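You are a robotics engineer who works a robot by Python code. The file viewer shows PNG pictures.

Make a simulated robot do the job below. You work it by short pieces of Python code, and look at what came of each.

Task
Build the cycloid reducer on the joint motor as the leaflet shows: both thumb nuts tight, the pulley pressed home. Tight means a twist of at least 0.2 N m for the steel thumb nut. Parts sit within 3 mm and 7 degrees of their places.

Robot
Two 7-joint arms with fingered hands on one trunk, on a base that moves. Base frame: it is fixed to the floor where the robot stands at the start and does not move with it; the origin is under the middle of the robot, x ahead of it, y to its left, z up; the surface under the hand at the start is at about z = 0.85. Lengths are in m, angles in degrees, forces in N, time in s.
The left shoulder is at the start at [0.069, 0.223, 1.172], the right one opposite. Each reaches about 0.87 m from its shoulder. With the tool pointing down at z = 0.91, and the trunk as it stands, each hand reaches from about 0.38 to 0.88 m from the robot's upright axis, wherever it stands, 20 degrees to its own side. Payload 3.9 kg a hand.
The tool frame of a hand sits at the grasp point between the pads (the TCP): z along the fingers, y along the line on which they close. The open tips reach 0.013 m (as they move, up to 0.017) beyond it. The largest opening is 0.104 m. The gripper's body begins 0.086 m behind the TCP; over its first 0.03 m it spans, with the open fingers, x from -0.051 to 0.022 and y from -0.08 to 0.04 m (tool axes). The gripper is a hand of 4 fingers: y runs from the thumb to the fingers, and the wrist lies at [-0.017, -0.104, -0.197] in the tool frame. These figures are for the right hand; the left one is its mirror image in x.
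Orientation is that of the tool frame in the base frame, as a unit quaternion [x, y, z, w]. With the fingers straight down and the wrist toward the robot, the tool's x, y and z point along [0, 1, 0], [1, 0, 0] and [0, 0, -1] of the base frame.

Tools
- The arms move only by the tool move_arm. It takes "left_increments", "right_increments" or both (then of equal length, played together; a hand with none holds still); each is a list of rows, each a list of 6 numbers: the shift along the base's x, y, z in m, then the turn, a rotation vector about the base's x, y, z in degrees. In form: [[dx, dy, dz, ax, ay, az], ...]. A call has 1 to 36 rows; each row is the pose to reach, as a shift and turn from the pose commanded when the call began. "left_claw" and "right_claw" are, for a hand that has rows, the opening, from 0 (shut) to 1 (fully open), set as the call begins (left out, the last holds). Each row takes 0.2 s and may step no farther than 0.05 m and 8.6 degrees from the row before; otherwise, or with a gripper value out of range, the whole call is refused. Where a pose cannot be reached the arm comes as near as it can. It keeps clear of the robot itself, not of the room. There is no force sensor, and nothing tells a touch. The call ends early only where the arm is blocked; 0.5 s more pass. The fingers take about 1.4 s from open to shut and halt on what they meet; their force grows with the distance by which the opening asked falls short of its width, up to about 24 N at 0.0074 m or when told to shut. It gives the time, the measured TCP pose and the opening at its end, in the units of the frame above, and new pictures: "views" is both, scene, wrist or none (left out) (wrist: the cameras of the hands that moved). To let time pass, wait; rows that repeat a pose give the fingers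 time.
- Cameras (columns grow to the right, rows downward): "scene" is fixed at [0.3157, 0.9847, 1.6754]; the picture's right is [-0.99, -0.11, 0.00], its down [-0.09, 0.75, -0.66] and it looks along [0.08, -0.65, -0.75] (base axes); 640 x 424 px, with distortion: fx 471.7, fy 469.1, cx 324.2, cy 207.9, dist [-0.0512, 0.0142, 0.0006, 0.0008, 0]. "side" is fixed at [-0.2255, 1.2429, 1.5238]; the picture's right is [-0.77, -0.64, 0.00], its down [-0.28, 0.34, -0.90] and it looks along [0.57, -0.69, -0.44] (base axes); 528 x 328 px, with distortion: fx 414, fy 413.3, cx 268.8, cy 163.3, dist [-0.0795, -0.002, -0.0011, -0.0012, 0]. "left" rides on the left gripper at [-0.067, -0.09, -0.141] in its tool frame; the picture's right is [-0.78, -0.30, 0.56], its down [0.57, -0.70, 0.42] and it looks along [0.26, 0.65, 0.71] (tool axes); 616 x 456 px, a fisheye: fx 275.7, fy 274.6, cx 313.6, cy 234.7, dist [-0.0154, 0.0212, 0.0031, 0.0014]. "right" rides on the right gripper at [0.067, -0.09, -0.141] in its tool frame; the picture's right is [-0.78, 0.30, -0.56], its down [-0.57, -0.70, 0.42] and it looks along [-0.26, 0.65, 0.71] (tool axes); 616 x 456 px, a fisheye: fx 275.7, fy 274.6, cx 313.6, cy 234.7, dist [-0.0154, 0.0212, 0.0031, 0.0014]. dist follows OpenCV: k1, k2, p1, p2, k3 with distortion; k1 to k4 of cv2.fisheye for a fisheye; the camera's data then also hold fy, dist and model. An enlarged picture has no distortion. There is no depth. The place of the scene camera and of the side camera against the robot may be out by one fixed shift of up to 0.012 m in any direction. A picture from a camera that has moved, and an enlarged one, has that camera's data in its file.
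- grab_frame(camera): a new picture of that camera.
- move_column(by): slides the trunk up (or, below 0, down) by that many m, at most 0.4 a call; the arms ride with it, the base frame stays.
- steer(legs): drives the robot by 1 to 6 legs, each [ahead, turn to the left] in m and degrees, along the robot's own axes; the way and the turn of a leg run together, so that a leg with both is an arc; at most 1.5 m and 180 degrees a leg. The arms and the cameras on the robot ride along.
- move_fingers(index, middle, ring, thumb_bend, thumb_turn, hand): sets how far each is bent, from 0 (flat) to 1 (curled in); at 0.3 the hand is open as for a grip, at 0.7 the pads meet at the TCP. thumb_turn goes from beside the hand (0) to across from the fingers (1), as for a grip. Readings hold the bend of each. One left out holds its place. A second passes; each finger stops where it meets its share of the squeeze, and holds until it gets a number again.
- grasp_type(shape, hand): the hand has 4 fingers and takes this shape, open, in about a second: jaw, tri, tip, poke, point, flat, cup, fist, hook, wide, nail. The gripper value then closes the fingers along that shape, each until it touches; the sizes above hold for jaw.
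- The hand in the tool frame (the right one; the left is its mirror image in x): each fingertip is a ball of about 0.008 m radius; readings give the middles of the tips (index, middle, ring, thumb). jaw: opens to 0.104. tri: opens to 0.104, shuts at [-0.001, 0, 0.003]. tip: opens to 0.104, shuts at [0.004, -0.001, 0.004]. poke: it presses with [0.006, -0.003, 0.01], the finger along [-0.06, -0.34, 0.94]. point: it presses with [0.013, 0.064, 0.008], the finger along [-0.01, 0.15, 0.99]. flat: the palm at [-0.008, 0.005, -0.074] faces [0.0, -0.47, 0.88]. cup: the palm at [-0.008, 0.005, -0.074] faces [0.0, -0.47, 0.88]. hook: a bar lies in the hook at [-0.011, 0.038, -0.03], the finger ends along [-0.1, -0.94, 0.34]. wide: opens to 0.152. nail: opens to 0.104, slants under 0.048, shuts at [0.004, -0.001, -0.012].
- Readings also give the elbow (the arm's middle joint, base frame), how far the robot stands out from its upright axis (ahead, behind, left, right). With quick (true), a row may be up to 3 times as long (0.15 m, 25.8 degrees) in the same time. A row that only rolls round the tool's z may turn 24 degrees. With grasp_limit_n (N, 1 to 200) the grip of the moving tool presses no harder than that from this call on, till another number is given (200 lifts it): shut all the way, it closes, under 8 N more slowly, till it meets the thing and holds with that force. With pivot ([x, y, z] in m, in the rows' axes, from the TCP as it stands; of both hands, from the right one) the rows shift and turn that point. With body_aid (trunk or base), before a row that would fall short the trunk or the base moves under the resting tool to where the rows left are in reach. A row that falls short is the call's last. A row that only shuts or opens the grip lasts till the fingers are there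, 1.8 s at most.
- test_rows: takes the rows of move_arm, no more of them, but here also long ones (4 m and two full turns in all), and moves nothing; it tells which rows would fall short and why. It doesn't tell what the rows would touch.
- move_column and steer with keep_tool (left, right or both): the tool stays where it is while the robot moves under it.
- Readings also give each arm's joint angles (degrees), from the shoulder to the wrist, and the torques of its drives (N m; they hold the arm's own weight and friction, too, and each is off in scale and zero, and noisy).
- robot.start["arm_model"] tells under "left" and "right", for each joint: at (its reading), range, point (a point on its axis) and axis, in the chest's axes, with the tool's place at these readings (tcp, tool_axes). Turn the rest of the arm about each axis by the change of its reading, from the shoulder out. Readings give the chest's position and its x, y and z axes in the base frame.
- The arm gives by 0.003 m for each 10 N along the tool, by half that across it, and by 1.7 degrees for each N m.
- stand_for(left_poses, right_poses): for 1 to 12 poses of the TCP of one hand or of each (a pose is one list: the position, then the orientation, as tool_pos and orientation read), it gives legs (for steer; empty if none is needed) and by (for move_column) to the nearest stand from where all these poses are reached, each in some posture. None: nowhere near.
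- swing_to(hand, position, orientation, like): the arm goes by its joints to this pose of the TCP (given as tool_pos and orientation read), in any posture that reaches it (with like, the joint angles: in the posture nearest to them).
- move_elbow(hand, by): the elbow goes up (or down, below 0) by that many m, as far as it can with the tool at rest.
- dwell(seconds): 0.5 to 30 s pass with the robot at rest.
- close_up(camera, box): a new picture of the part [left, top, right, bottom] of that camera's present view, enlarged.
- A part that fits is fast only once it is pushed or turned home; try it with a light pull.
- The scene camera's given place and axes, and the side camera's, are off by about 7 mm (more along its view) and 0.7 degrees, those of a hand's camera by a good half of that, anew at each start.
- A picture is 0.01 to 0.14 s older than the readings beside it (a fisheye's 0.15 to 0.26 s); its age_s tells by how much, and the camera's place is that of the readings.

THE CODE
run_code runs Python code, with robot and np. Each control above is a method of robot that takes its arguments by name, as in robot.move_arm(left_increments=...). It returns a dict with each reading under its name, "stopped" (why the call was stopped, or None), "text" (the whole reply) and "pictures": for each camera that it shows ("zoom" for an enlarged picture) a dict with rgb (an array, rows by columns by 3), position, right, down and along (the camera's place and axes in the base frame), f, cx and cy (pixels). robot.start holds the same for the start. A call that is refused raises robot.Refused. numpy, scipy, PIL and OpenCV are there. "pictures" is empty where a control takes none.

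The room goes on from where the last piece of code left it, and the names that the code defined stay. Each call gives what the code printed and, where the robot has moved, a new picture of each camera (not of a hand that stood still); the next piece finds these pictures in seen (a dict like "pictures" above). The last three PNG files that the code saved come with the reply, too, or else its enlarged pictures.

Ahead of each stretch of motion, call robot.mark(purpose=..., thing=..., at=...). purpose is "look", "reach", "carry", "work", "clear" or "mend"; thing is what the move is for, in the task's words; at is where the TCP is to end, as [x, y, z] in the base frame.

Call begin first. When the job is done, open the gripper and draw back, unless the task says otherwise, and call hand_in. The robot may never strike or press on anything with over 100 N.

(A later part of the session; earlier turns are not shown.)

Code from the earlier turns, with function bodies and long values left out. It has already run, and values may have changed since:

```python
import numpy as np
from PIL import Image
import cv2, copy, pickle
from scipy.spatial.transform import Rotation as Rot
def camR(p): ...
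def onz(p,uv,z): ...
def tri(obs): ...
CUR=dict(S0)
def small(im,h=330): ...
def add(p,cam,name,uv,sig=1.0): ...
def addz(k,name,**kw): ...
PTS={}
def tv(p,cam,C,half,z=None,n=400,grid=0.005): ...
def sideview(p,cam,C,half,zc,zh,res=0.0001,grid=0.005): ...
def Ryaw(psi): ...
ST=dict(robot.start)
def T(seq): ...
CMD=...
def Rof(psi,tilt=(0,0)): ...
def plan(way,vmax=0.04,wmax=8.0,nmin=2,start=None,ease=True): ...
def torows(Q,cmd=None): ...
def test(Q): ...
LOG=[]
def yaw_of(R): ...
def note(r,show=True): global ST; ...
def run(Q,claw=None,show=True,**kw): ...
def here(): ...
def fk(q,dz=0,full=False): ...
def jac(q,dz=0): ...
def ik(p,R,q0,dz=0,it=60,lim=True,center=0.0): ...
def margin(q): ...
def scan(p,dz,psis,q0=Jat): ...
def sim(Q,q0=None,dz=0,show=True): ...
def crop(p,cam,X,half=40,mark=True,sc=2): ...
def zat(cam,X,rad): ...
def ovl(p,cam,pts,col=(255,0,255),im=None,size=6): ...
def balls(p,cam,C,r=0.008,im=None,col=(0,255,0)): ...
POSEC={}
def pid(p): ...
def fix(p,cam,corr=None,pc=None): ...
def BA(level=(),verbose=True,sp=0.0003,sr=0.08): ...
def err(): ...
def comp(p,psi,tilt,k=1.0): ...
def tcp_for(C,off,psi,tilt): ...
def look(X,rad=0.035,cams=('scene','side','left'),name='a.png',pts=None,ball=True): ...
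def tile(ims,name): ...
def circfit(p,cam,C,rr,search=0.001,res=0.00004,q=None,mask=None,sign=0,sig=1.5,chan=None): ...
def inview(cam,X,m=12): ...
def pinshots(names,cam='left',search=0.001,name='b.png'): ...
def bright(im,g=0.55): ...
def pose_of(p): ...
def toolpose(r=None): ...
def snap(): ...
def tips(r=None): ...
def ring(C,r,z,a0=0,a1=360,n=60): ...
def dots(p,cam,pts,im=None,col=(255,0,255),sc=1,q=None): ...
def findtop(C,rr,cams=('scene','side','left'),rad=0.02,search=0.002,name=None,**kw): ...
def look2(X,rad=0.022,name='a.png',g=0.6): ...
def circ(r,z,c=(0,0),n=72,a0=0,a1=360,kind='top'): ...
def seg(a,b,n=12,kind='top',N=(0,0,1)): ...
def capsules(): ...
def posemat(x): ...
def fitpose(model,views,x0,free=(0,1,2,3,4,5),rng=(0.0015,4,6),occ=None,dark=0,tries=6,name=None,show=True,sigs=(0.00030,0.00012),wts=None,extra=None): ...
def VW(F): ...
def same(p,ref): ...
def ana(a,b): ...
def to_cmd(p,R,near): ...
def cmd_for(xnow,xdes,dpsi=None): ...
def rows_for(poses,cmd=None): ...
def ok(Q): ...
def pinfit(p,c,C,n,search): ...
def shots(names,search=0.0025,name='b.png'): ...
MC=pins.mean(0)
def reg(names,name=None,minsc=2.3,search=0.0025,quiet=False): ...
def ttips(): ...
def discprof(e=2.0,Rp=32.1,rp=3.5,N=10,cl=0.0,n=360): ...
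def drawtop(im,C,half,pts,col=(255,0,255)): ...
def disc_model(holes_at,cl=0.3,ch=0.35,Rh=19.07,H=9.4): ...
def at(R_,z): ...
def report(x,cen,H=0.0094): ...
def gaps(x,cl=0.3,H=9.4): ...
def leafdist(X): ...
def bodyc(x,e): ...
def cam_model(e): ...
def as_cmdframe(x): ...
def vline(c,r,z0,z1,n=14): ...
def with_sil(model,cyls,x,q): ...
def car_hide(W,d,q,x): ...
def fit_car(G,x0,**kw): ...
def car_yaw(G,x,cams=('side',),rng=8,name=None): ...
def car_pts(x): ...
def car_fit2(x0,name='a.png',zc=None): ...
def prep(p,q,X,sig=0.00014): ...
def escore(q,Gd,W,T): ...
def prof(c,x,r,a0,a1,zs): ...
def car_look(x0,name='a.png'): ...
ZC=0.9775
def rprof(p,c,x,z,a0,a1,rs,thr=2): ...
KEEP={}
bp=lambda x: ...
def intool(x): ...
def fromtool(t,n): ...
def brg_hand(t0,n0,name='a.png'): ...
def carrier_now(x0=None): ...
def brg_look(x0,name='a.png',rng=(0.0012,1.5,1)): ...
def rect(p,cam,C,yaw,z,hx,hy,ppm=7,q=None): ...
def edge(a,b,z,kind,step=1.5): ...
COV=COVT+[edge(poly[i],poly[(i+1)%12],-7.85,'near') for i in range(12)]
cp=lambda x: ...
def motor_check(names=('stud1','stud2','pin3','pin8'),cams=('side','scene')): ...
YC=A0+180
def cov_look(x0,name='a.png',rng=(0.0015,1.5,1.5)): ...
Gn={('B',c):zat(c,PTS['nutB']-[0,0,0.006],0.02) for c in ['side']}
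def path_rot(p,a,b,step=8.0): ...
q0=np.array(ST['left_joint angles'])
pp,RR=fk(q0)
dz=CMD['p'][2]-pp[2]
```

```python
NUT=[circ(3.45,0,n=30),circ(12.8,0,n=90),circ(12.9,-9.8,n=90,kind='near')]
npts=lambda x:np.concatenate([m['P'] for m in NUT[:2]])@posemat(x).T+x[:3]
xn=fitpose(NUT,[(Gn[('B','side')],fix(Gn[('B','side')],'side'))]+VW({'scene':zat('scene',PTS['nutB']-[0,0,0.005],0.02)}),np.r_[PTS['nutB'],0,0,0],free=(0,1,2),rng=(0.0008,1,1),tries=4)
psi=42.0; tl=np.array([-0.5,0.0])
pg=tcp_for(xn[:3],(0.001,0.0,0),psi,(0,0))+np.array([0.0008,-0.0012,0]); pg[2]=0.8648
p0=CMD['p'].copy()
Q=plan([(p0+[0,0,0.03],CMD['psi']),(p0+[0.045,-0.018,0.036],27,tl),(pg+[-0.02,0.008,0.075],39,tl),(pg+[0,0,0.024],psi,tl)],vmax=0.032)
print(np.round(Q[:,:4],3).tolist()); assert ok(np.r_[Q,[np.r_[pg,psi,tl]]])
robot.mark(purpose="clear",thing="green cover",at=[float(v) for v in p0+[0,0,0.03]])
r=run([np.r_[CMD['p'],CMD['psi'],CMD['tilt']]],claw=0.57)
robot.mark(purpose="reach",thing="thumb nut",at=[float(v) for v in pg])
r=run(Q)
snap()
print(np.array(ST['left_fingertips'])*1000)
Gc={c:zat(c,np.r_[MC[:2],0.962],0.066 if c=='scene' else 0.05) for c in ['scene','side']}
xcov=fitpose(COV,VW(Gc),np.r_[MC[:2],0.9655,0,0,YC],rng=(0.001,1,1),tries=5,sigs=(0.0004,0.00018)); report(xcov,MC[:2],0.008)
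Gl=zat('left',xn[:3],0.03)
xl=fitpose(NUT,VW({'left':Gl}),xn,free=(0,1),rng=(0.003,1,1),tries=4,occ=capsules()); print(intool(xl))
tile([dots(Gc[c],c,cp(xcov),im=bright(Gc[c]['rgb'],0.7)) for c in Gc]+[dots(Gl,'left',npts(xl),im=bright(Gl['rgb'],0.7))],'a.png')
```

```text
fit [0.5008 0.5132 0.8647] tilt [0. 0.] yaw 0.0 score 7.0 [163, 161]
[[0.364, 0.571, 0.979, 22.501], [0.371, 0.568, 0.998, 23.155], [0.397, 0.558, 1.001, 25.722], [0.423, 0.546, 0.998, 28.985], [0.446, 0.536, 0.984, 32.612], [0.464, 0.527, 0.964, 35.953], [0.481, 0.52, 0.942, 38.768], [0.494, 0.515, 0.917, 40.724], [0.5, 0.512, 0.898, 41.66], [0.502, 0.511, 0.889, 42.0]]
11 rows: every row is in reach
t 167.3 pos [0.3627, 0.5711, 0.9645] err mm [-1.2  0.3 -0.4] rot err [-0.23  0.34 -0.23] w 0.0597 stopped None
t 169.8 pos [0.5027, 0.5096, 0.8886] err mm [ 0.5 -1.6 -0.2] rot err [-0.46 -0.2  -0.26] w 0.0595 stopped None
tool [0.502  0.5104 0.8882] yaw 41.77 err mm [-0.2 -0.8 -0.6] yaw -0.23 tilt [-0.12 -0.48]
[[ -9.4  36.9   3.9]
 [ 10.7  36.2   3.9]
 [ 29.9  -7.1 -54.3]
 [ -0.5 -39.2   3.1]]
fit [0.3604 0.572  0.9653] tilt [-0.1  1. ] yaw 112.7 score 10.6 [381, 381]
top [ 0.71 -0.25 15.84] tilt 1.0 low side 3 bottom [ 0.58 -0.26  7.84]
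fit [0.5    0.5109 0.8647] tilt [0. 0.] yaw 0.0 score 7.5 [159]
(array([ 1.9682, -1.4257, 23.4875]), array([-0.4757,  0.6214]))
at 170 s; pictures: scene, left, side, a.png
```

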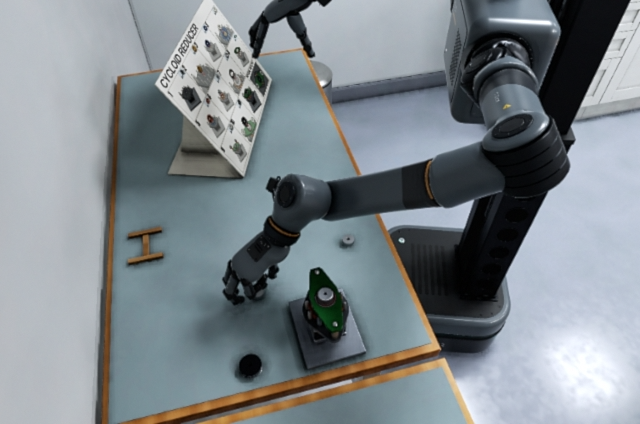

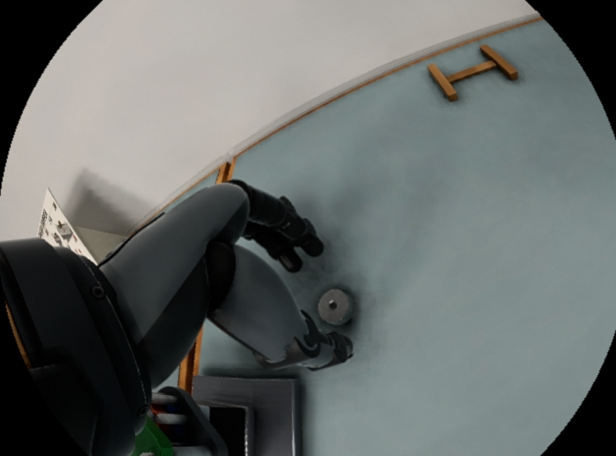

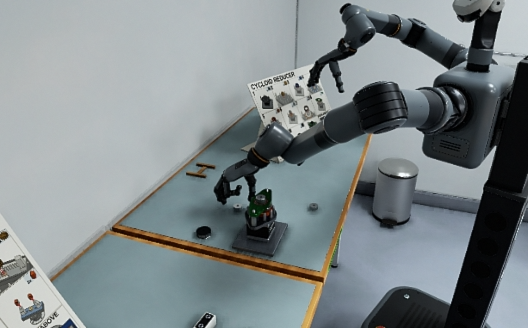

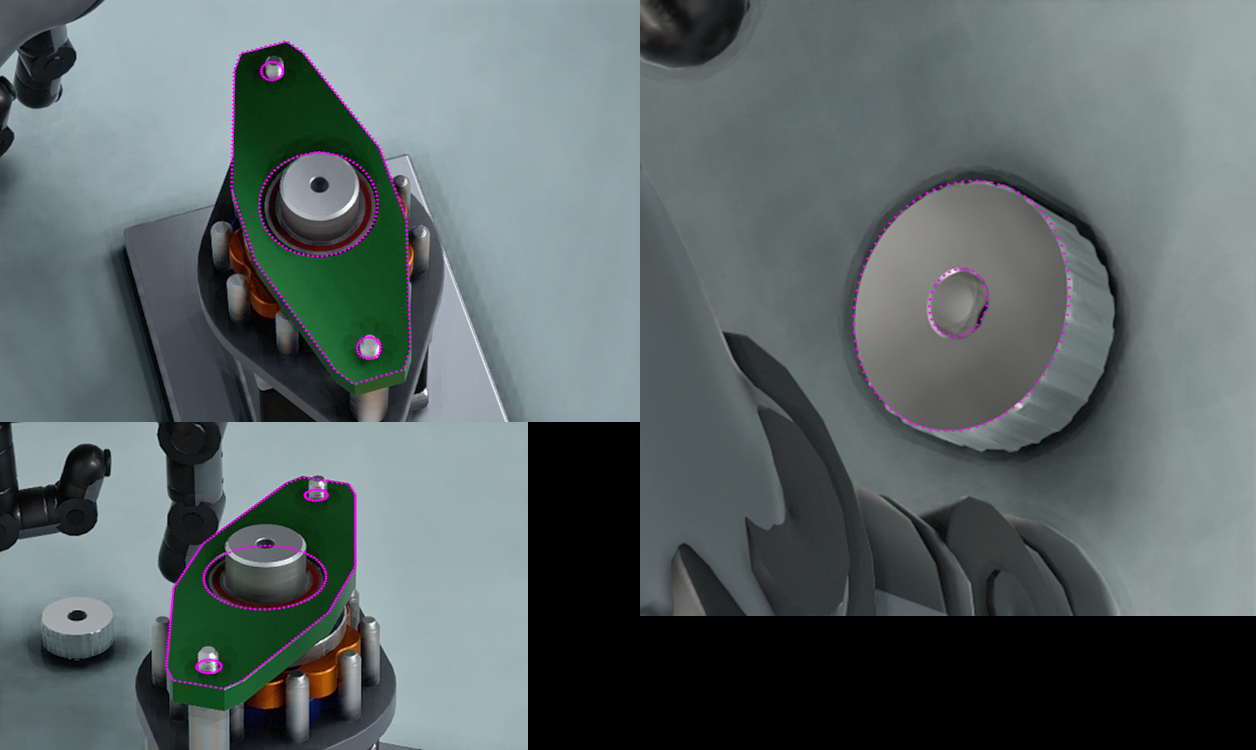

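```python
STUD={}
ims=[]
for n in ('stud1','stud2'):
    Gs={c:zat(c,PTS[n]-[0,0,0.002],0.014) for c in ['scene','side']}; x0=np.r_[PTS[n],0,0,0]
    x=fitpose([circ(1.9,0,n=24)],VW(Gs),x0,free=(0,1,2),rng=(0.0008,1,1),tries=4,sigs=(0.0003,0.0002)); print(n,np.round((x[:3]-PTS[n])*1000,2)); STUD[n]=x[:3]
    for c in Gs:
        im=dots(Gs[c],c,np.r_[circ(1.9,0,n=12)['P'],circ(3,-1.3,n=12)['P']]+PTS[n],im=bright(Gs[c]['rgb'],0.9)); h,w=im.shape[:2]; k=h//3
        ims.append(cv2.resize(im[h//2-k:h//2+k,w//2-k:w//2+k],(300,300),interpolation=cv2.INTER_CUBIC))
Image.fromarray(np.concatenate(ims,1)).save('b.png')
pg=pg+np.array([-0.001,0.00015,-0.0002])
Q=plan([(pg,psi,tl)],vmax=0.011)
r=run(Q,claw=0.38)
r=run([Q[-1]],claw=0.0,grasp_limit_n=10)
snap()
print(np.array(ST['left_fingertips'])*1000)
G={c:zat(c,xn[:3],0.034) for c in ['side','left']}
xl=fitpose(NUT,VW({'left':G['left']}),xn,free=(0,1,3,4),rng=(0.003,2,1),tries=6,occ=capsules()); print(intool(xl))
tile([bright(G['side']['rgb'],0.6),dots(G['left'],'left',npts(xl),im=bright(G['left']['rgb'],0.7))],'a.png')
```

```text
fit [0.3799 0.5234 0.9716] tilt [0. 0.] yaw 0.0 score 9.2 [24, 24]
stud1 [-0.14  0.39  0.77]
fit [0.3395 0.6217 0.9718] tilt [0. 0.] yaw 0.0 score 8.4 [24, 24]
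stud2 [0.04 0.79 1.02]
t 171.1 pos [0.4999, 0.5112, 0.8634] err mm [-1.3 -0.2 -1.2] rot err [-0.46 -0.2  -0.26] w 0.0365 stopped None
t 172.4 pos [0.4998, 0.5112, 0.8635] err mm [-1.4 -0.2 -1.1] rot err [-0.46 -0.2  -0.26] w 0.021 stopped None
tool [0.5007 0.5132 0.8638] yaw 41.75 err mm [-0.5  1.8 -0.8] yaw -0.25 tilt [-0.27 -0.48]
[[ -8.5  17.6   3.9]
 [ 10.8  16.2   3.8]
 [ 30.5  -7.1 -54.6]
 [ -0.3 -19.6   3.1]]
fit [0.4994 0.5122 0.8647] tilt [-0.7 -0.7] yaw 0.0 score 7.9 [135]
(array([ 0.1107, -1.6243, -0.9681]), array([0.5549, 0.7194]))
at 172 s; pictures: scene, left, side, b.png, a.png
```

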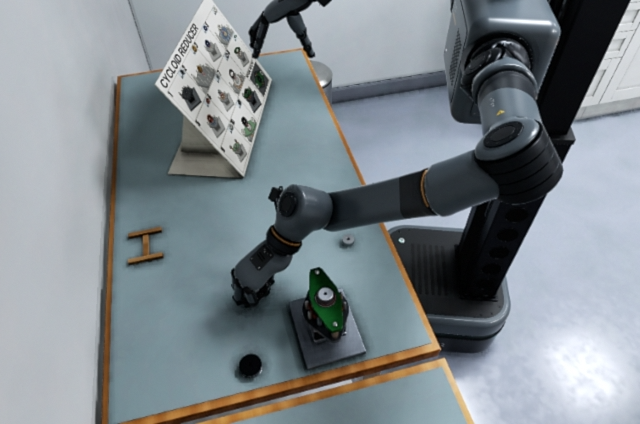

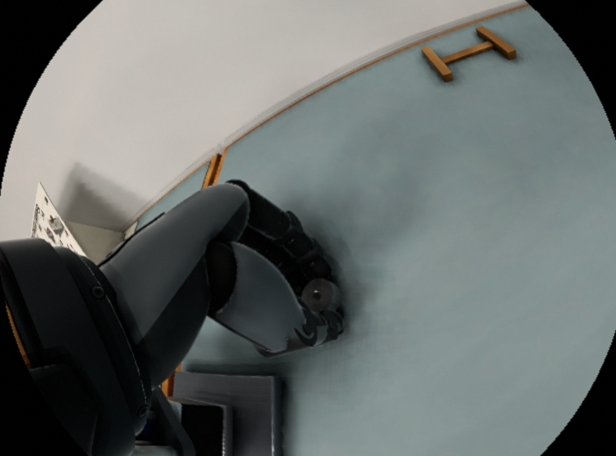

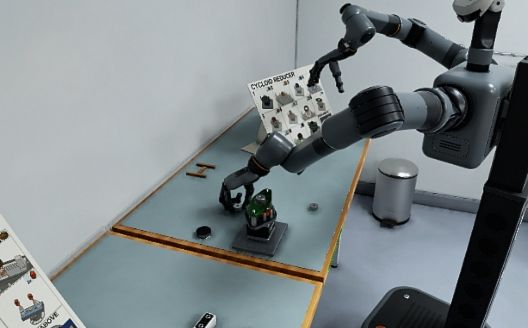

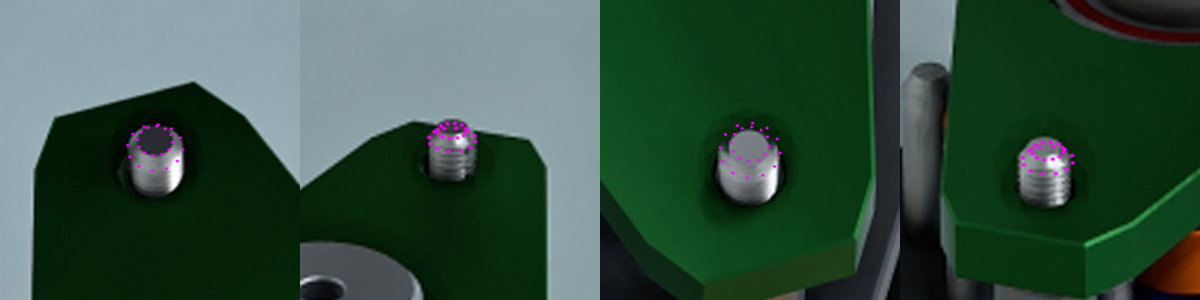

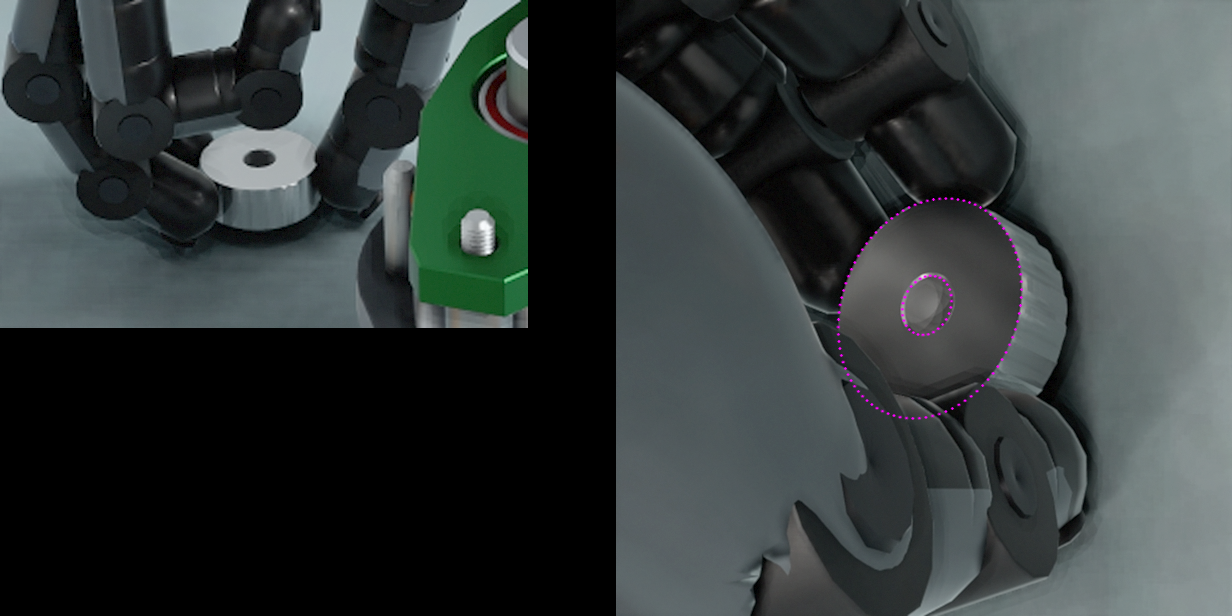

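```python
PTS['stud1']=np.r_[STUD['stud1'][:2],0.9717]; PTS['stud2']=np.r_[STUD['stud2'][:2],0.9717]
S=PTS['stud2'].copy(); HN=0.0138
tn0,nn0=intool(xl)
offn=np.array([0.0006,-0.001,-0.0005]); tl=np.array([-0.7,-0.2]); psi=42.0
xdes=np.r_[S[:2],S[2]+HN+0.0025,0,0,0]
ph=tcp_for(xdes[:3],offn,psi,tl)-np.array([-0.0008,0.002,-0.0006]); print(ph)
p0=CMD['p'].copy()
Q=plan([(p0+[-0.001,0.001,0.035],psi),([0.487,0.53,0.96],psi,tl),([0.43,0.578,1.006],psi,tl),(ph+[0.012,-0.006,0.016],psi,tl),(ph+[0,0,0.006],psi,tl),(ph,psi,tl)],vmax=0.028)
print(np.round(Q[:,:3],3).tolist()); assert ok(Q)
robot.mark(purpose="carry",thing="thumb nut",at=[float(v) for v in ph-[0,0,0.004]])
r=run(Q)
snap()
print(np.array(ST['left_fingertips'])*1000)
G={c:zat(c,xdes[:3]-[0,0,0.01],0.034) for c in ['scene','side','left']}
tile([bright(G[c]['rgb'],0.6) for c in G],'a.png')
```

```text
[0.3415 0.6199 0.9881]
[[0.501, 0.512, 0.878], [0.5, 0.512, 0.9], [0.497, 0.517, 0.926], [0.491, 0.525, 0.95], [0.481, 0.537, 0.971], [0.466, 0.55, 0.988], [0.449, 0.565, 1.001], [0.428, 0.579, 1.006], [0.405, 0.591, 1.006], [0.381, 0.602, 1.005], [0.357, 0.612, 1.004], [0.342, 0.619, 0.997], [0.341, 0.62, 0.988]]
13 rows: every row is in reach
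t 175.5 pos [0.3421, 0.6204, 0.9874] err mm [ 0.6  0.5 -0.7] rot err [-0.45  0.08 -0.26] w 0.0196 stopped None
tool [0.3417 0.6205 0.9879] yaw 41.73 err mm [ 0.2  0.5 -0.3] yaw -0.27 tilt [ 0.05 -0.31]
[[ -8.5  17.6   3.9]
 [ 10.6  16.    3. ]
 [ 30.2  -5.4 -63.7]
 [ -0.3 -19.6   3.1]]
at 175 s; pictures: scene, left, side, a.png
```

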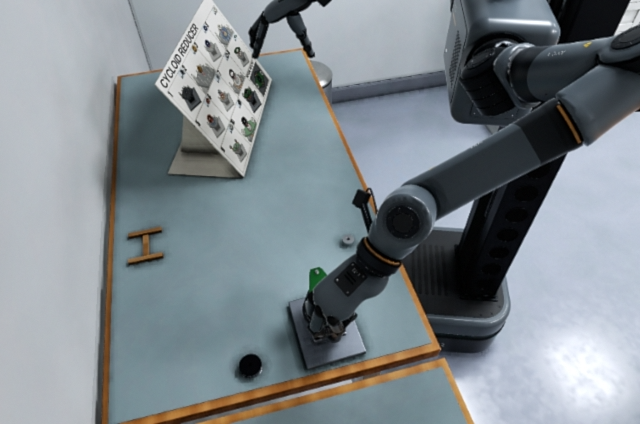

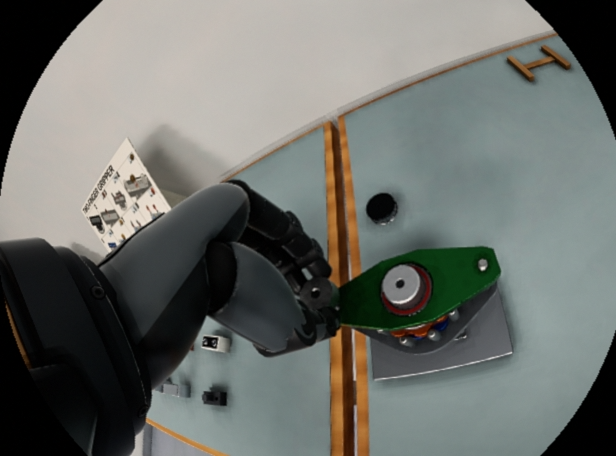

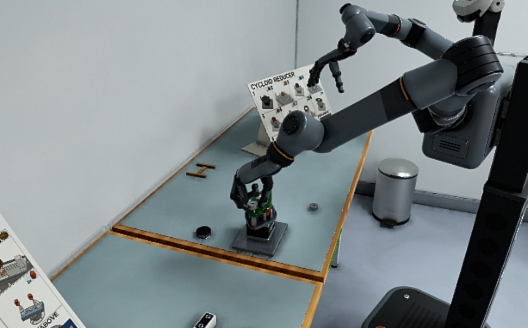

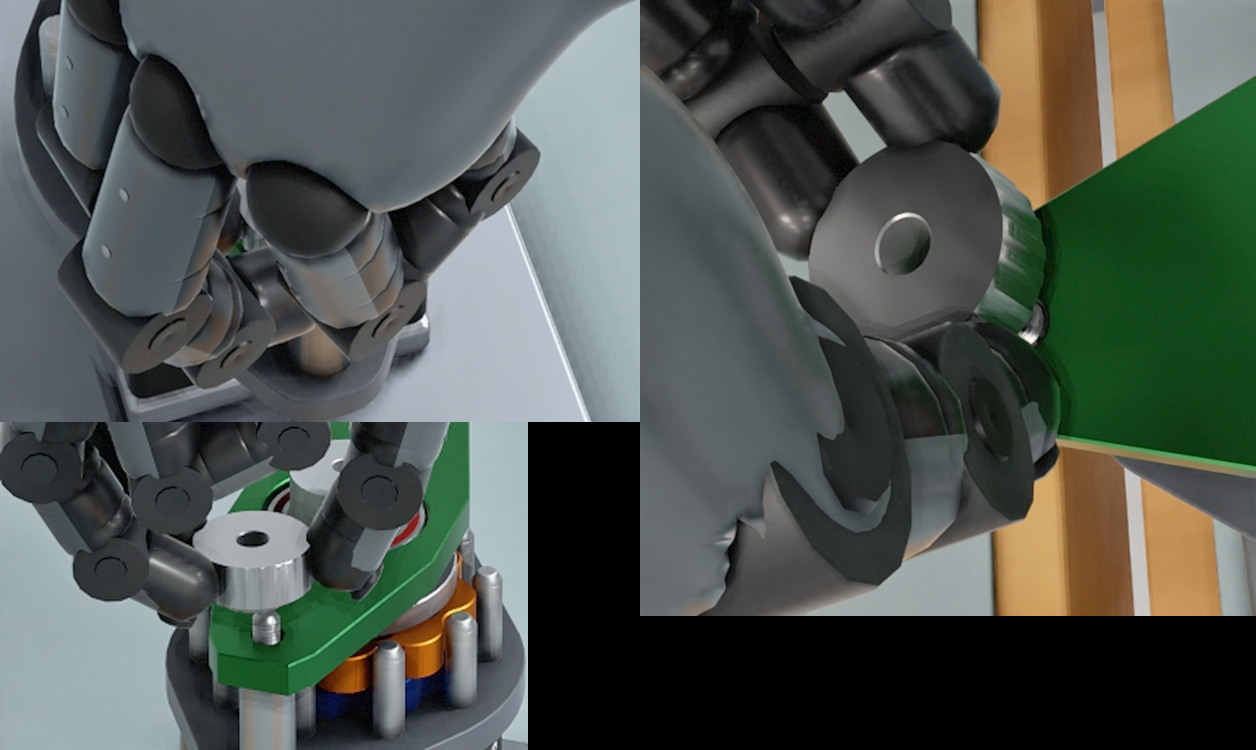

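```python
Gb={c:KEEP['motor_after_bearing'][c] for c in ['scene','side']}
xboss=fitpose([circ(11.55,0,n=60),circ(3.1,0,n=24)],VW(Gc),np.r_[MC[:2],ZC,0,0,0],free=(0,1,2),rng=(0.0008,1,1),tries=4,sigs=(0.0003,0.00015))
def shifted(model,x,xref):
    R=posemat(xref).T@posemat(x); t=(x[:3]-xref[:3])@posemat(xref)
    return [dict(P=m['P']@R.T+t,T=m['T']@R.T,N=m['N']@R.T,kind=m['kind']) for m in model]
REGM=COV+shifted([circ(11.55,0,n=70),circ(3.1,0,n=30),circ(12.5,-1,n=50,kind='near')],xboss,xcov)
def reg2(extra_occ=(),name=None,rng=0.002):
    key=pid(CUR['left']); POSEC.pop(key,None)
    p=zat('left',xcov[:3],0.075); x=fitpose(REGM,VW({'left':p}),xcov,free=(0,1,2,5),rng=(rng,1,0.5),tries=5,occ=capsules()+list(extra_occ),show=False,sigs=(0.0004,0.00018),name=name)
    D=posemat(xcov)@posemat(x).T; piv=CUR['left']['position']+0.18*camR(CUR['left'])[:,2]
    POSEC[key]=np.r_[Rot.from_matrix(D).as_rotvec(),xcov[:3]-piv-D@(x[:3]-piv)]
    print('reg2',np.round(np.degrees(POSEC[key][:3]),2),np.round(POSEC[key][3:]*1000,2))
reg2(name='b.png')
def nut_look(x0,S,name='a.png',rng=(0.002,3,1),cams=('side','left')):
    G={c:zat(c,x0[:3]-[0,0,0.008],0.024) for c in cams}
    for cs in (['left'],list(cams)):
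        xa=fitpose(NUT,VW({c:G[c] for c in cs}),x0,free=(0,1,2,3,4),rng=rng,tries=6,occ=capsules(),show=False,sigs=(0.00028,0.00012)); n=posemat(xa)[:,2]
        print('nut top',np.round((xa[:3]-S)*1000,2),'tilt',np.round(xa[3:5],1),'bottom',np.round((xa[:3]-HN*n-S)*1000,2))
    tile([dots(G[c],c,npts(xa),im=bright(G[c]['rgb'],0.7)) for c in G],name); return xa,G
xa,G=nut_look(xdes+np.array([0.0015,0.001,0,0,0,0]),S)
```

```text
fit [0.36   0.5721 0.9778] tilt [0. 0.] yaw 0.0 score 10.7 [84, 84]
reg2 [-0.   -0.   -0.16] [-0.08  2.6   1.23]
nut top [ 2.29  2.29 17.57] tilt [1.4 1.8] bottom [1.85 2.63 3.79]
nut top [ 2.06  1.64 18.38] tilt [1.8 2.9] bottom [1.35 2.08 4.6 ]
at 175 s; pictures: b.png, a.png
```

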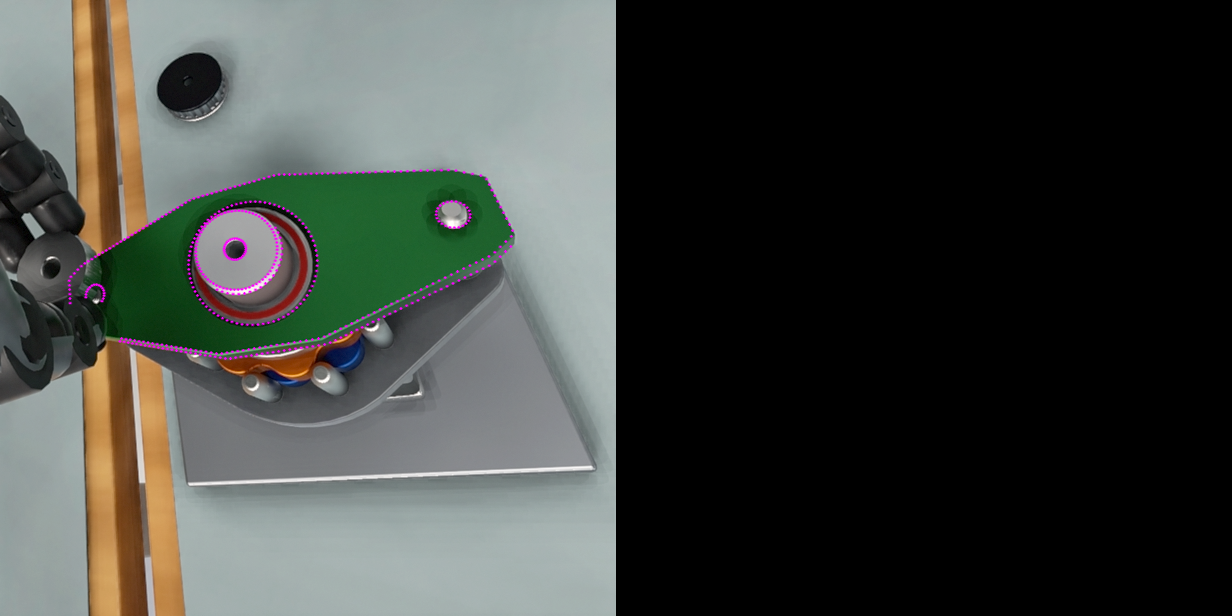

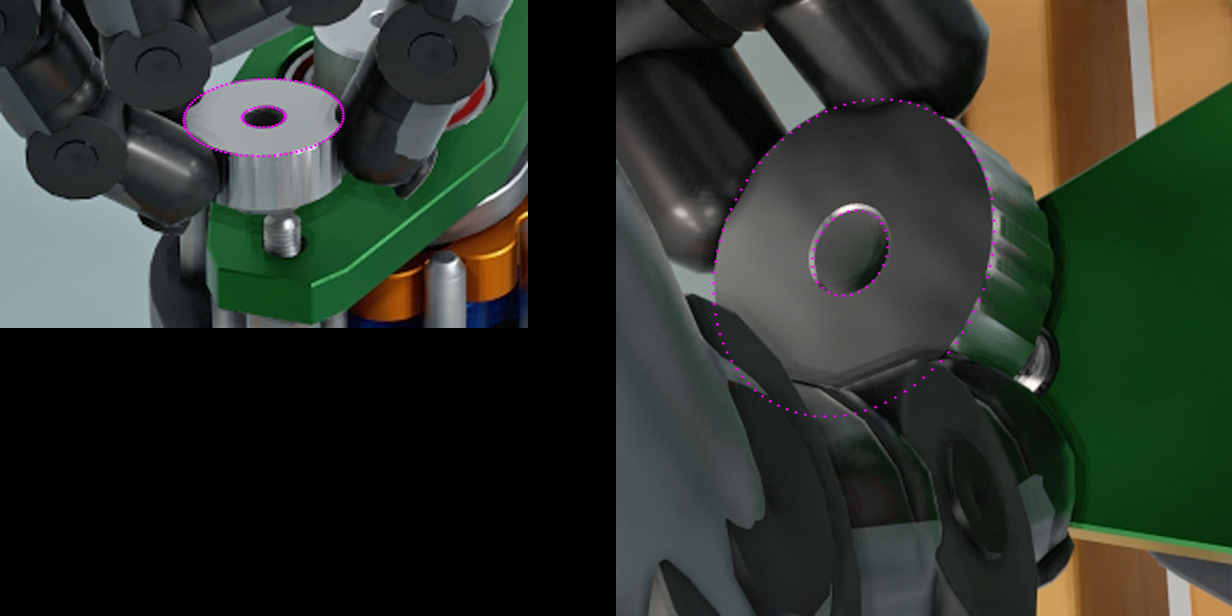

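```python
p=KEEP['nutB_l2']; x=fitpose([circ(12.85,0,n=90)],VW({'left':p}),xn,free=(0,1),rng=(0.003,1,1),tries=4)
for da in (0,90,180,270): print(da,rprof(p,'left',x,0,da-25,da+25,np.arange(2,14.5,0.03),10))
x=fitpose([circ(12.85,0,n=90)],VW({'left':Gl}),xn,free=(0,1),rng=(0.003,1,1),tries=4)
q=fix(Gl,'left'); d=q['position']-x[:3]; az=np.degrees(np.arctan2(d[1],d[0]))
for da in (0,90,180,270): print(da,rprof(Gl,'left',x,0,az+da-25,az+da+25,np.arange(2,14.5,0.03),10))
Gsave=G; G={'left':Gl}; print(prof('left',x,12.9,az-25,az+25,np.arange(-13,1,0.05))); G=Gsave
```

```text
fit [0.4999 0.5123 0.8647] tilt [0. 0.] yaw 0.0 score 6.5 [90]
0 3.29(48) 3.71(23) 12.83(51) 13.34(11) 14.30(10)
90 3.26(37) 12.65(50) 13.43(11) 14.00(11)
180 3.47(94) 12.71(13)
270 3.53(25) 3.83(29) 12.83(16)
fit [0.4999 0.5107 0.8647] tilt [0. 0.] yaw 0.0 score 7.0 [90]
0 2.78(44) 3.32(46) 12.41(26)
90 2.69(11) 3.20(24) 12.38(12) 12.80(57) 14.24(13)
180 3.41(17) 12.89(65)
270 3.08(11) 3.53(34) 3.92(17) 12.68(14) 13.13(25)
-12.05(8) -9.25(-30) -0.15(-3) 0.90(12)
at 175 s; pictures: none, as the robot has not moved
```

```python
NUT=[circ(3.37,0,n=40),circ(12.72,0,n=90),circ(12.8,-9.5,n=90,kind='near')]
xa,G=nut_look(xa,S,rng=(0.0008,1.5,1),name='b.png')
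xnow=np.r_[S+[0.00215,0.0018,0.0182],1.9,2.3,0]
xdes=np.r_[S[:2],S[2]+HN+0.0008,0,0,0]
c=cmd_for(xnow,xdes); print(c)
Q=plan([c],vmax=0.0025,wmax=2); r=run(Q); psi,tl=c[1],c[2]
snap(); reg2()
xa,G=nut_look(xdes,S,rng=(0.001,1.5,1))
```

```text
nut top [ 2.11  1.35 18.78] tilt [1.2 1.6] bottom [1.73 1.63 4.99]
nut top [ 2.09  1.63 18.29] tilt [1.9 1.4] bottom [1.75 2.07 4.5 ]
(array([0.3394, 0.6181, 0.9846]), 42.01726754311038, array([-1.1373, -3.1511]))
t 176.4 pos [0.3378, 0.6191, 0.9825] err mm [-1.6  1.  -2.1] rot err [-0.49 -0.01 -0.19] w 0.0197 stopped None
tool [0.339  0.6199 0.9831] yaw 41.79 err mm [-0.4  1.8 -1.6] yaw -0.25 tilt [ 0.14 -0.36]
reg2 [-0.01 -0.   -0.35] [0.27 1.08 1.8 ]
nut top [-0.31 -0.78 14.84] tilt [-0.9 -1.2] bottom [-0.02 -0.99  1.05]
nut top [-0.07  0.2  13.25] tilt [ 0.2 -2.6] bottom [ 0.57  0.25 -0.54]
at 176 s; pictures: scene, left, side, b.png, a.png
```

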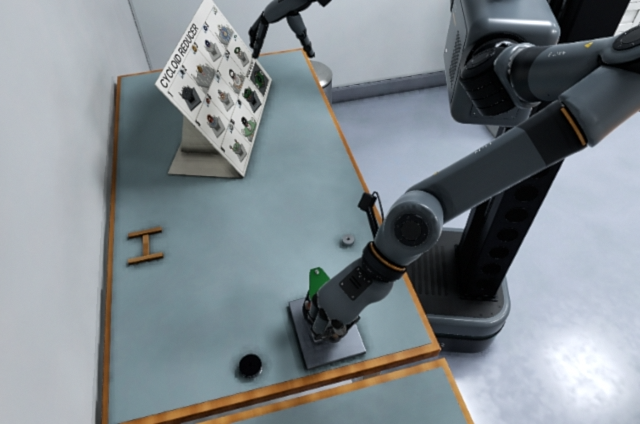

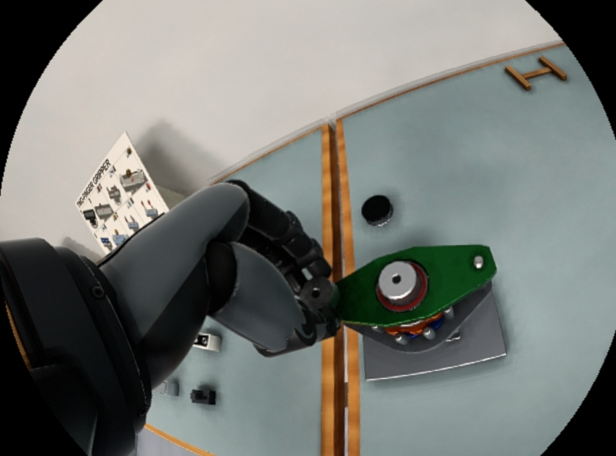

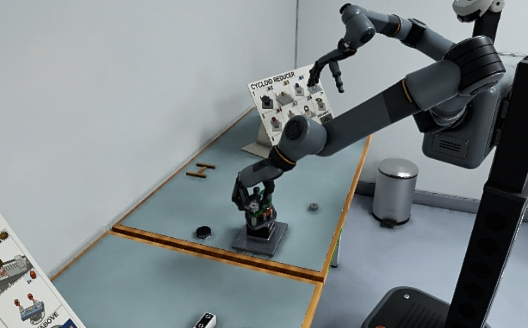

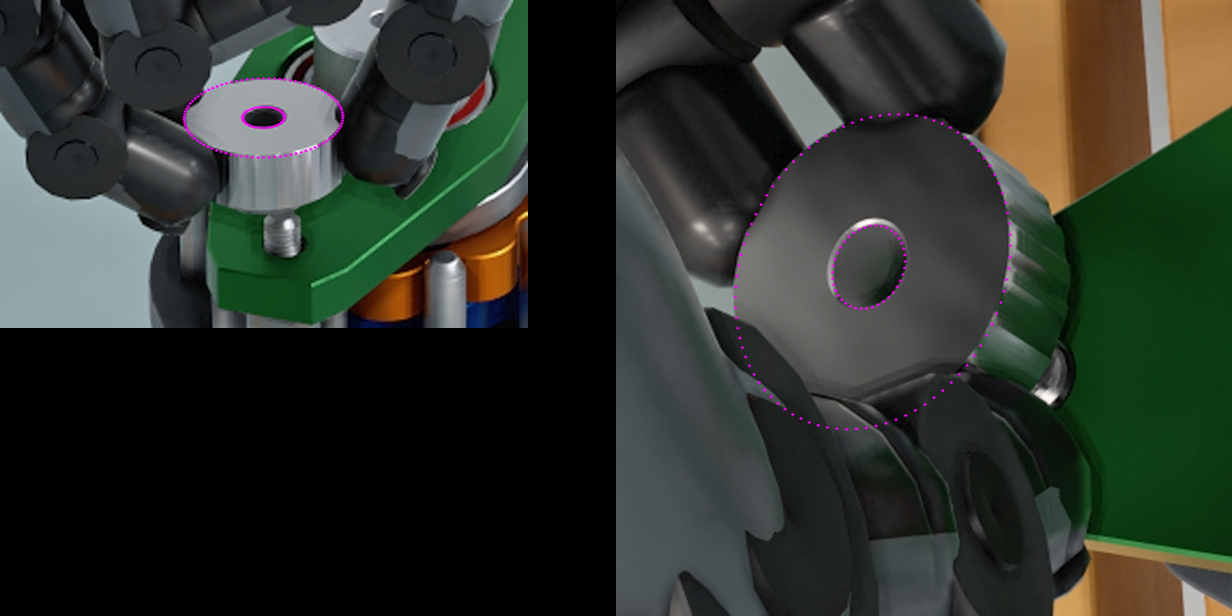

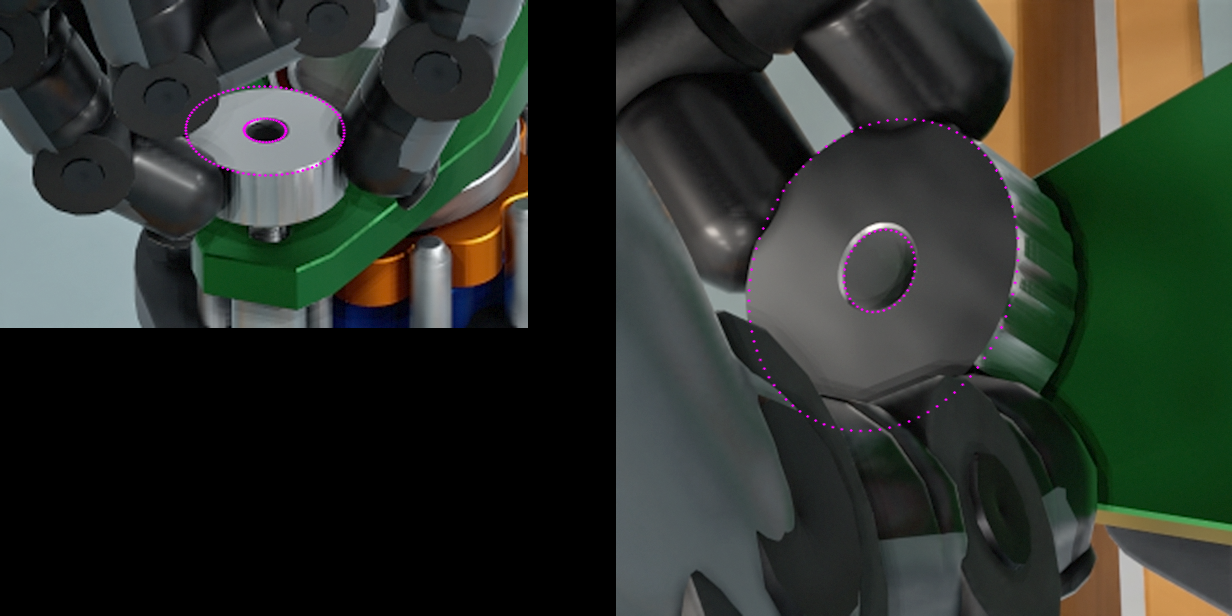

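```python
NUT=[circ(3.55,0,n=40),circ(12.72,0,n=90),circ(12.8,-9.5,n=90,kind='near')]
robot.mark(purpose="work",thing="thumb nut",at=[float(v) for v in CMD['p']-[0,0,0.003]])
p0=CMD['p'].copy(); tq0=np.array(ST['left_joint torques'])
r=run([np.r_[p0+[0.0001,0.0002,dz],psi,tl] for dz in (-0.0015,-0.003)])
snap(); print(np.array(ST['left_fingertips'])*1000, np.array(ST['left_joint torques'])-tq0); reg2()
xa,G=nut_look(xdes-np.array([0,0,0.0028,0,0,0]),S,rng=(0.001,1.5,1))
```

```text
t 177.3 pos [0.3384, 0.6202, 0.9815] err mm [-1.1  1.9 -0.1] rot err [-0.49 -0.01 -0.19] w 0.0195 stopped None
tool [0.3387 0.6199 0.9813] yaw 41.93 err mm [-0.8  1.7 -0.3] yaw -0.11 tilt [ 0.12 -0.33]
[[ -8.5  17.6   3.9]
 [ 10.6  14.8   3.3]
 [ 30.2  -5.4 -63.7]
 [ -0.1 -18.5   3.5]] [-1.37 -1.02 -1.8   1.41  0.38 -0.1  -0.09]
reg2 [-0.01 -0.   -0.36] [0.55 1.29 1.53]
nut top [ 0.38  0.68 11.77] tilt [-0.8 -1.4] bottom [ 0.71  0.5  -2.02]
nut top [-0.17 -0.07 12.81] tilt [-0.7 -0.1] bottom [-0.13 -0.25 -0.99]
at 177 s; pictures: scene, side, a.png
```

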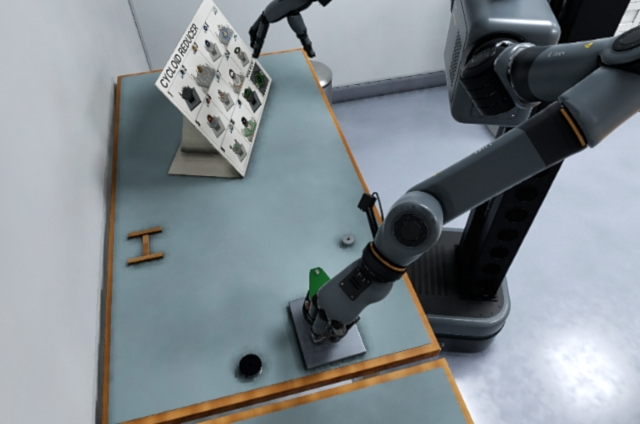

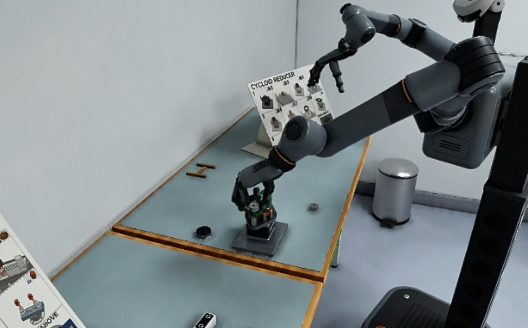

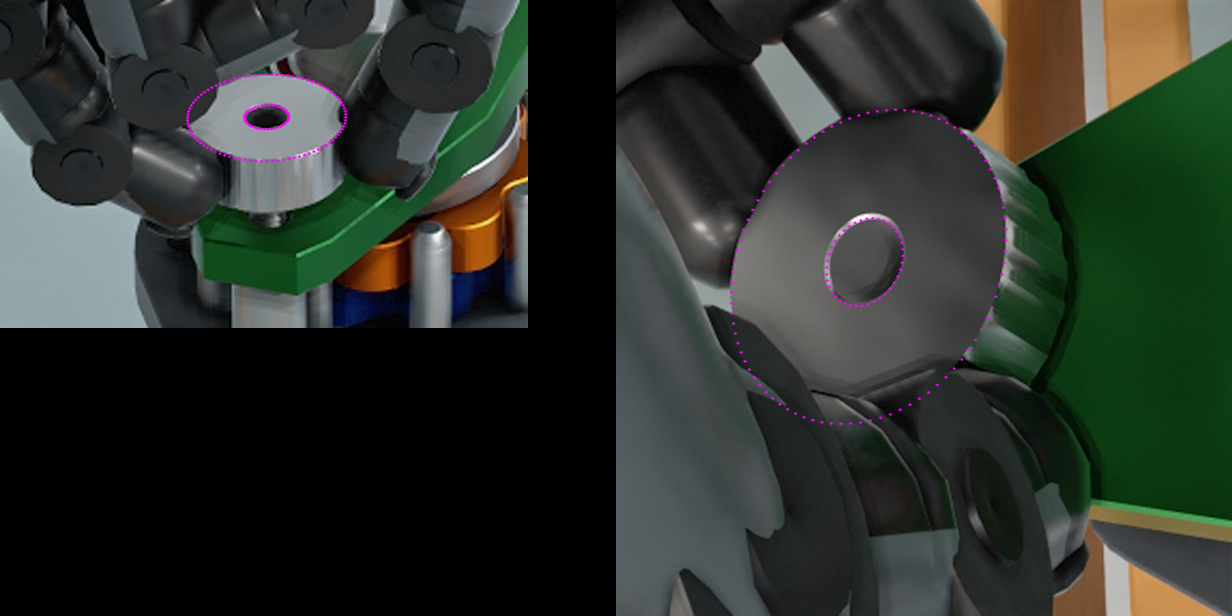

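```python
def stroke(to,dz=0.0,step=8.0,off=(0,0),shift=(0,0),tilt=None,ease=True):
    """turn about the upright through TCP+off (world xy at the start)"""
    a=CMD['psi']; p=CMD['p'].copy(); c=p[:2]+off; t0=CMD['tilt']; t1=t0 if tilt is None else np.array(tilt)
    for n in range(2,80):
        v=np.ones(n)
        if ease: v[0]=0.5; v[-1]=0.4
        if ease and n>=6: v[1]=0.85; v[-2]=0.75
        if abs(to-a)/v.sum()<=step: break
    out=[]
    for t in np.cumsum(v)/v.sum():
        d=np.radians((to-a)*t); Rz=np.array([[np.cos(d),-np.sin(d)],[np.sin(d),np.cos(d)]])
        out.append(np.r_[c+np.array(shift)*t-Rz@np.array(off),p[2]+dz*t,a+(to-a)*t,t0+(t1-t0)*t])
    return np.array(out)
Q=stroke(-130,dz=-0.0002,off=(0.0001,0.0005),shift=(0.0,0.001))
assert ok(Q)
r=run(Q)
snap(); print(np.array(ST['left_fingertips'])*1000, ST['left_joint angles'])
G={c:zat(c,S+[0,0,0.005],0.03) for c in ['scene','side','left']}
tile([bright(G[c]['rgb'],0.6) for c in G],'a.png')
```

```text
24 rows: every row is in reach
t 182.7 pos [0.3383, 0.621, 0.9826] err mm [-1.3  0.7  1.2] rot err [ 0.37  0.08 -0.4 ] w 0.0183 stopped None
tool [0.3385 0.6201 0.9815] yaw -130.22 err mm [-1.1 -0.2  0.1] yaw -0.26 tilt [-0.05 -0.31]
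[[ -8.2  16.3   3.2]
 [ 10.6  14.8   3.3]
 [ 30.2  -5.4 -63.7]
 [ -0.2 -18.9   3. ]] [95.3, 100.5, -116.9, 70.0, 131.6, -109.8, -148.6]
at 183 s; pictures: scene, left, side, a.png
```

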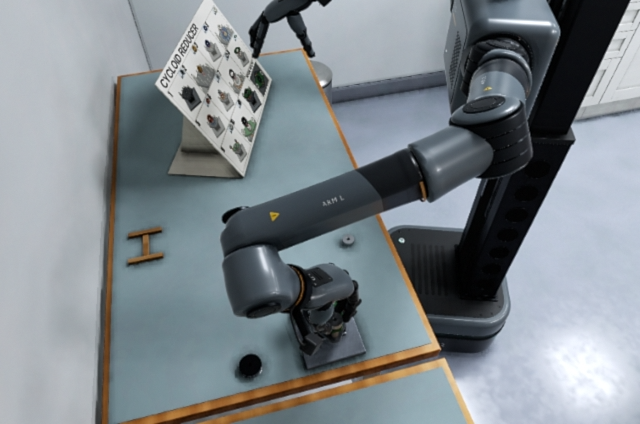

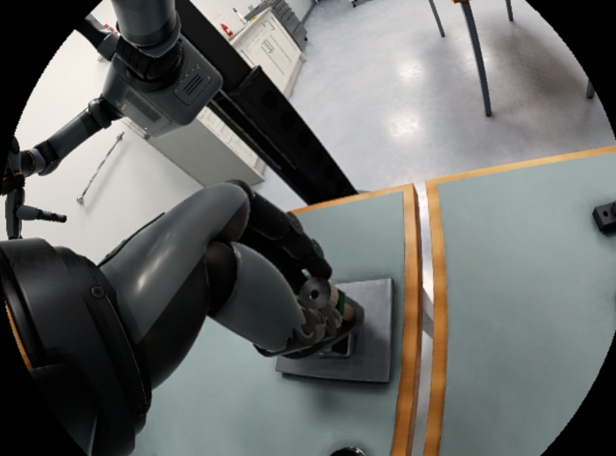

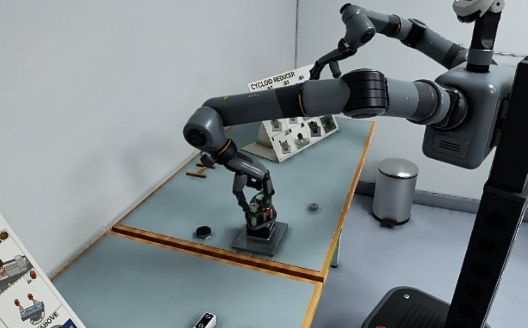

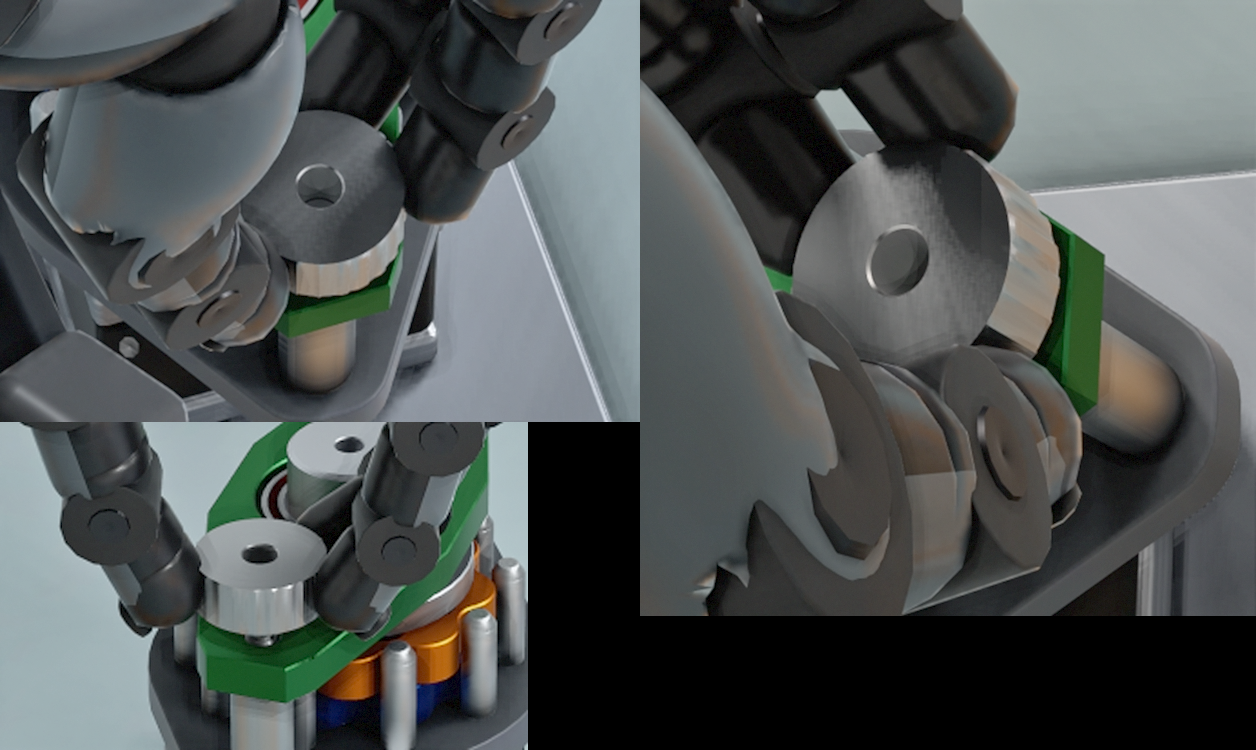

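```python
def nut_h(S,h0,cams=('side','scene'),name='a.png',full=True):
    x0=np.r_[S+[0,0,h0/1000],0,0,0]; G={c:zat(c,x0[:3]-[0,0,0.005],0.018) for c in cams}
    if full:
        xa=fitpose(NUT,VW(G),x0,free=(0,1,2,3,4),rng=(0.001,1.5,1),tries=6,occ=capsules(),show=False,sigs=(0.00028,0.00015)); print('nut top',np.round((xa[:3]-S)*1000,2),'tilt',np.round(xa[3:5],1))
    xa=fitpose(NUT,VW({'side':G['side']}),x0,free=(2,),rng=(0.002,1,1),tries=6,occ=capsules(),show=False,sigs=(0.00028,0.00015)); print('height by side view %.2f'%((xa[2]-S[2])*1000),'(down on the cover: %.2f)'%((xcov[2]+HN-S[2])*1000))
    if name: tile([dots(G[c],c,npts(xa),im=bright(G[c]['rgb'],0.8)) for c in G],name)
    return (xa[2]-S[2])*1000
xprev=fitpose(NUT,VW({'side':Gsave['side']}),xa,free=(2,),show=False) if False else None
h=nut_h(S,12.3)
xl=fitpose(NUT,VW({'left':G['left']}),np.r_[S+[0,0,h/1000],0,0,0],free=(0,1),rng=(0.003,1,1),tries=4,occ=capsules()); print(intool(xl))
```

```text
nut top [-0.21  0.14 12.56] tilt [0.5 0.1]
height by side view 12.44 (down on the cover: 7.44)
fit [0.3394 0.6203 0.9841] tilt [0. 0.] yaw 0.0 score 7.4 [139]
(array([ 0.3514, -0.719 , -2.6534]), array([-3.455 ,  1.1991]))
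at 183 s; pictures: a.png
```

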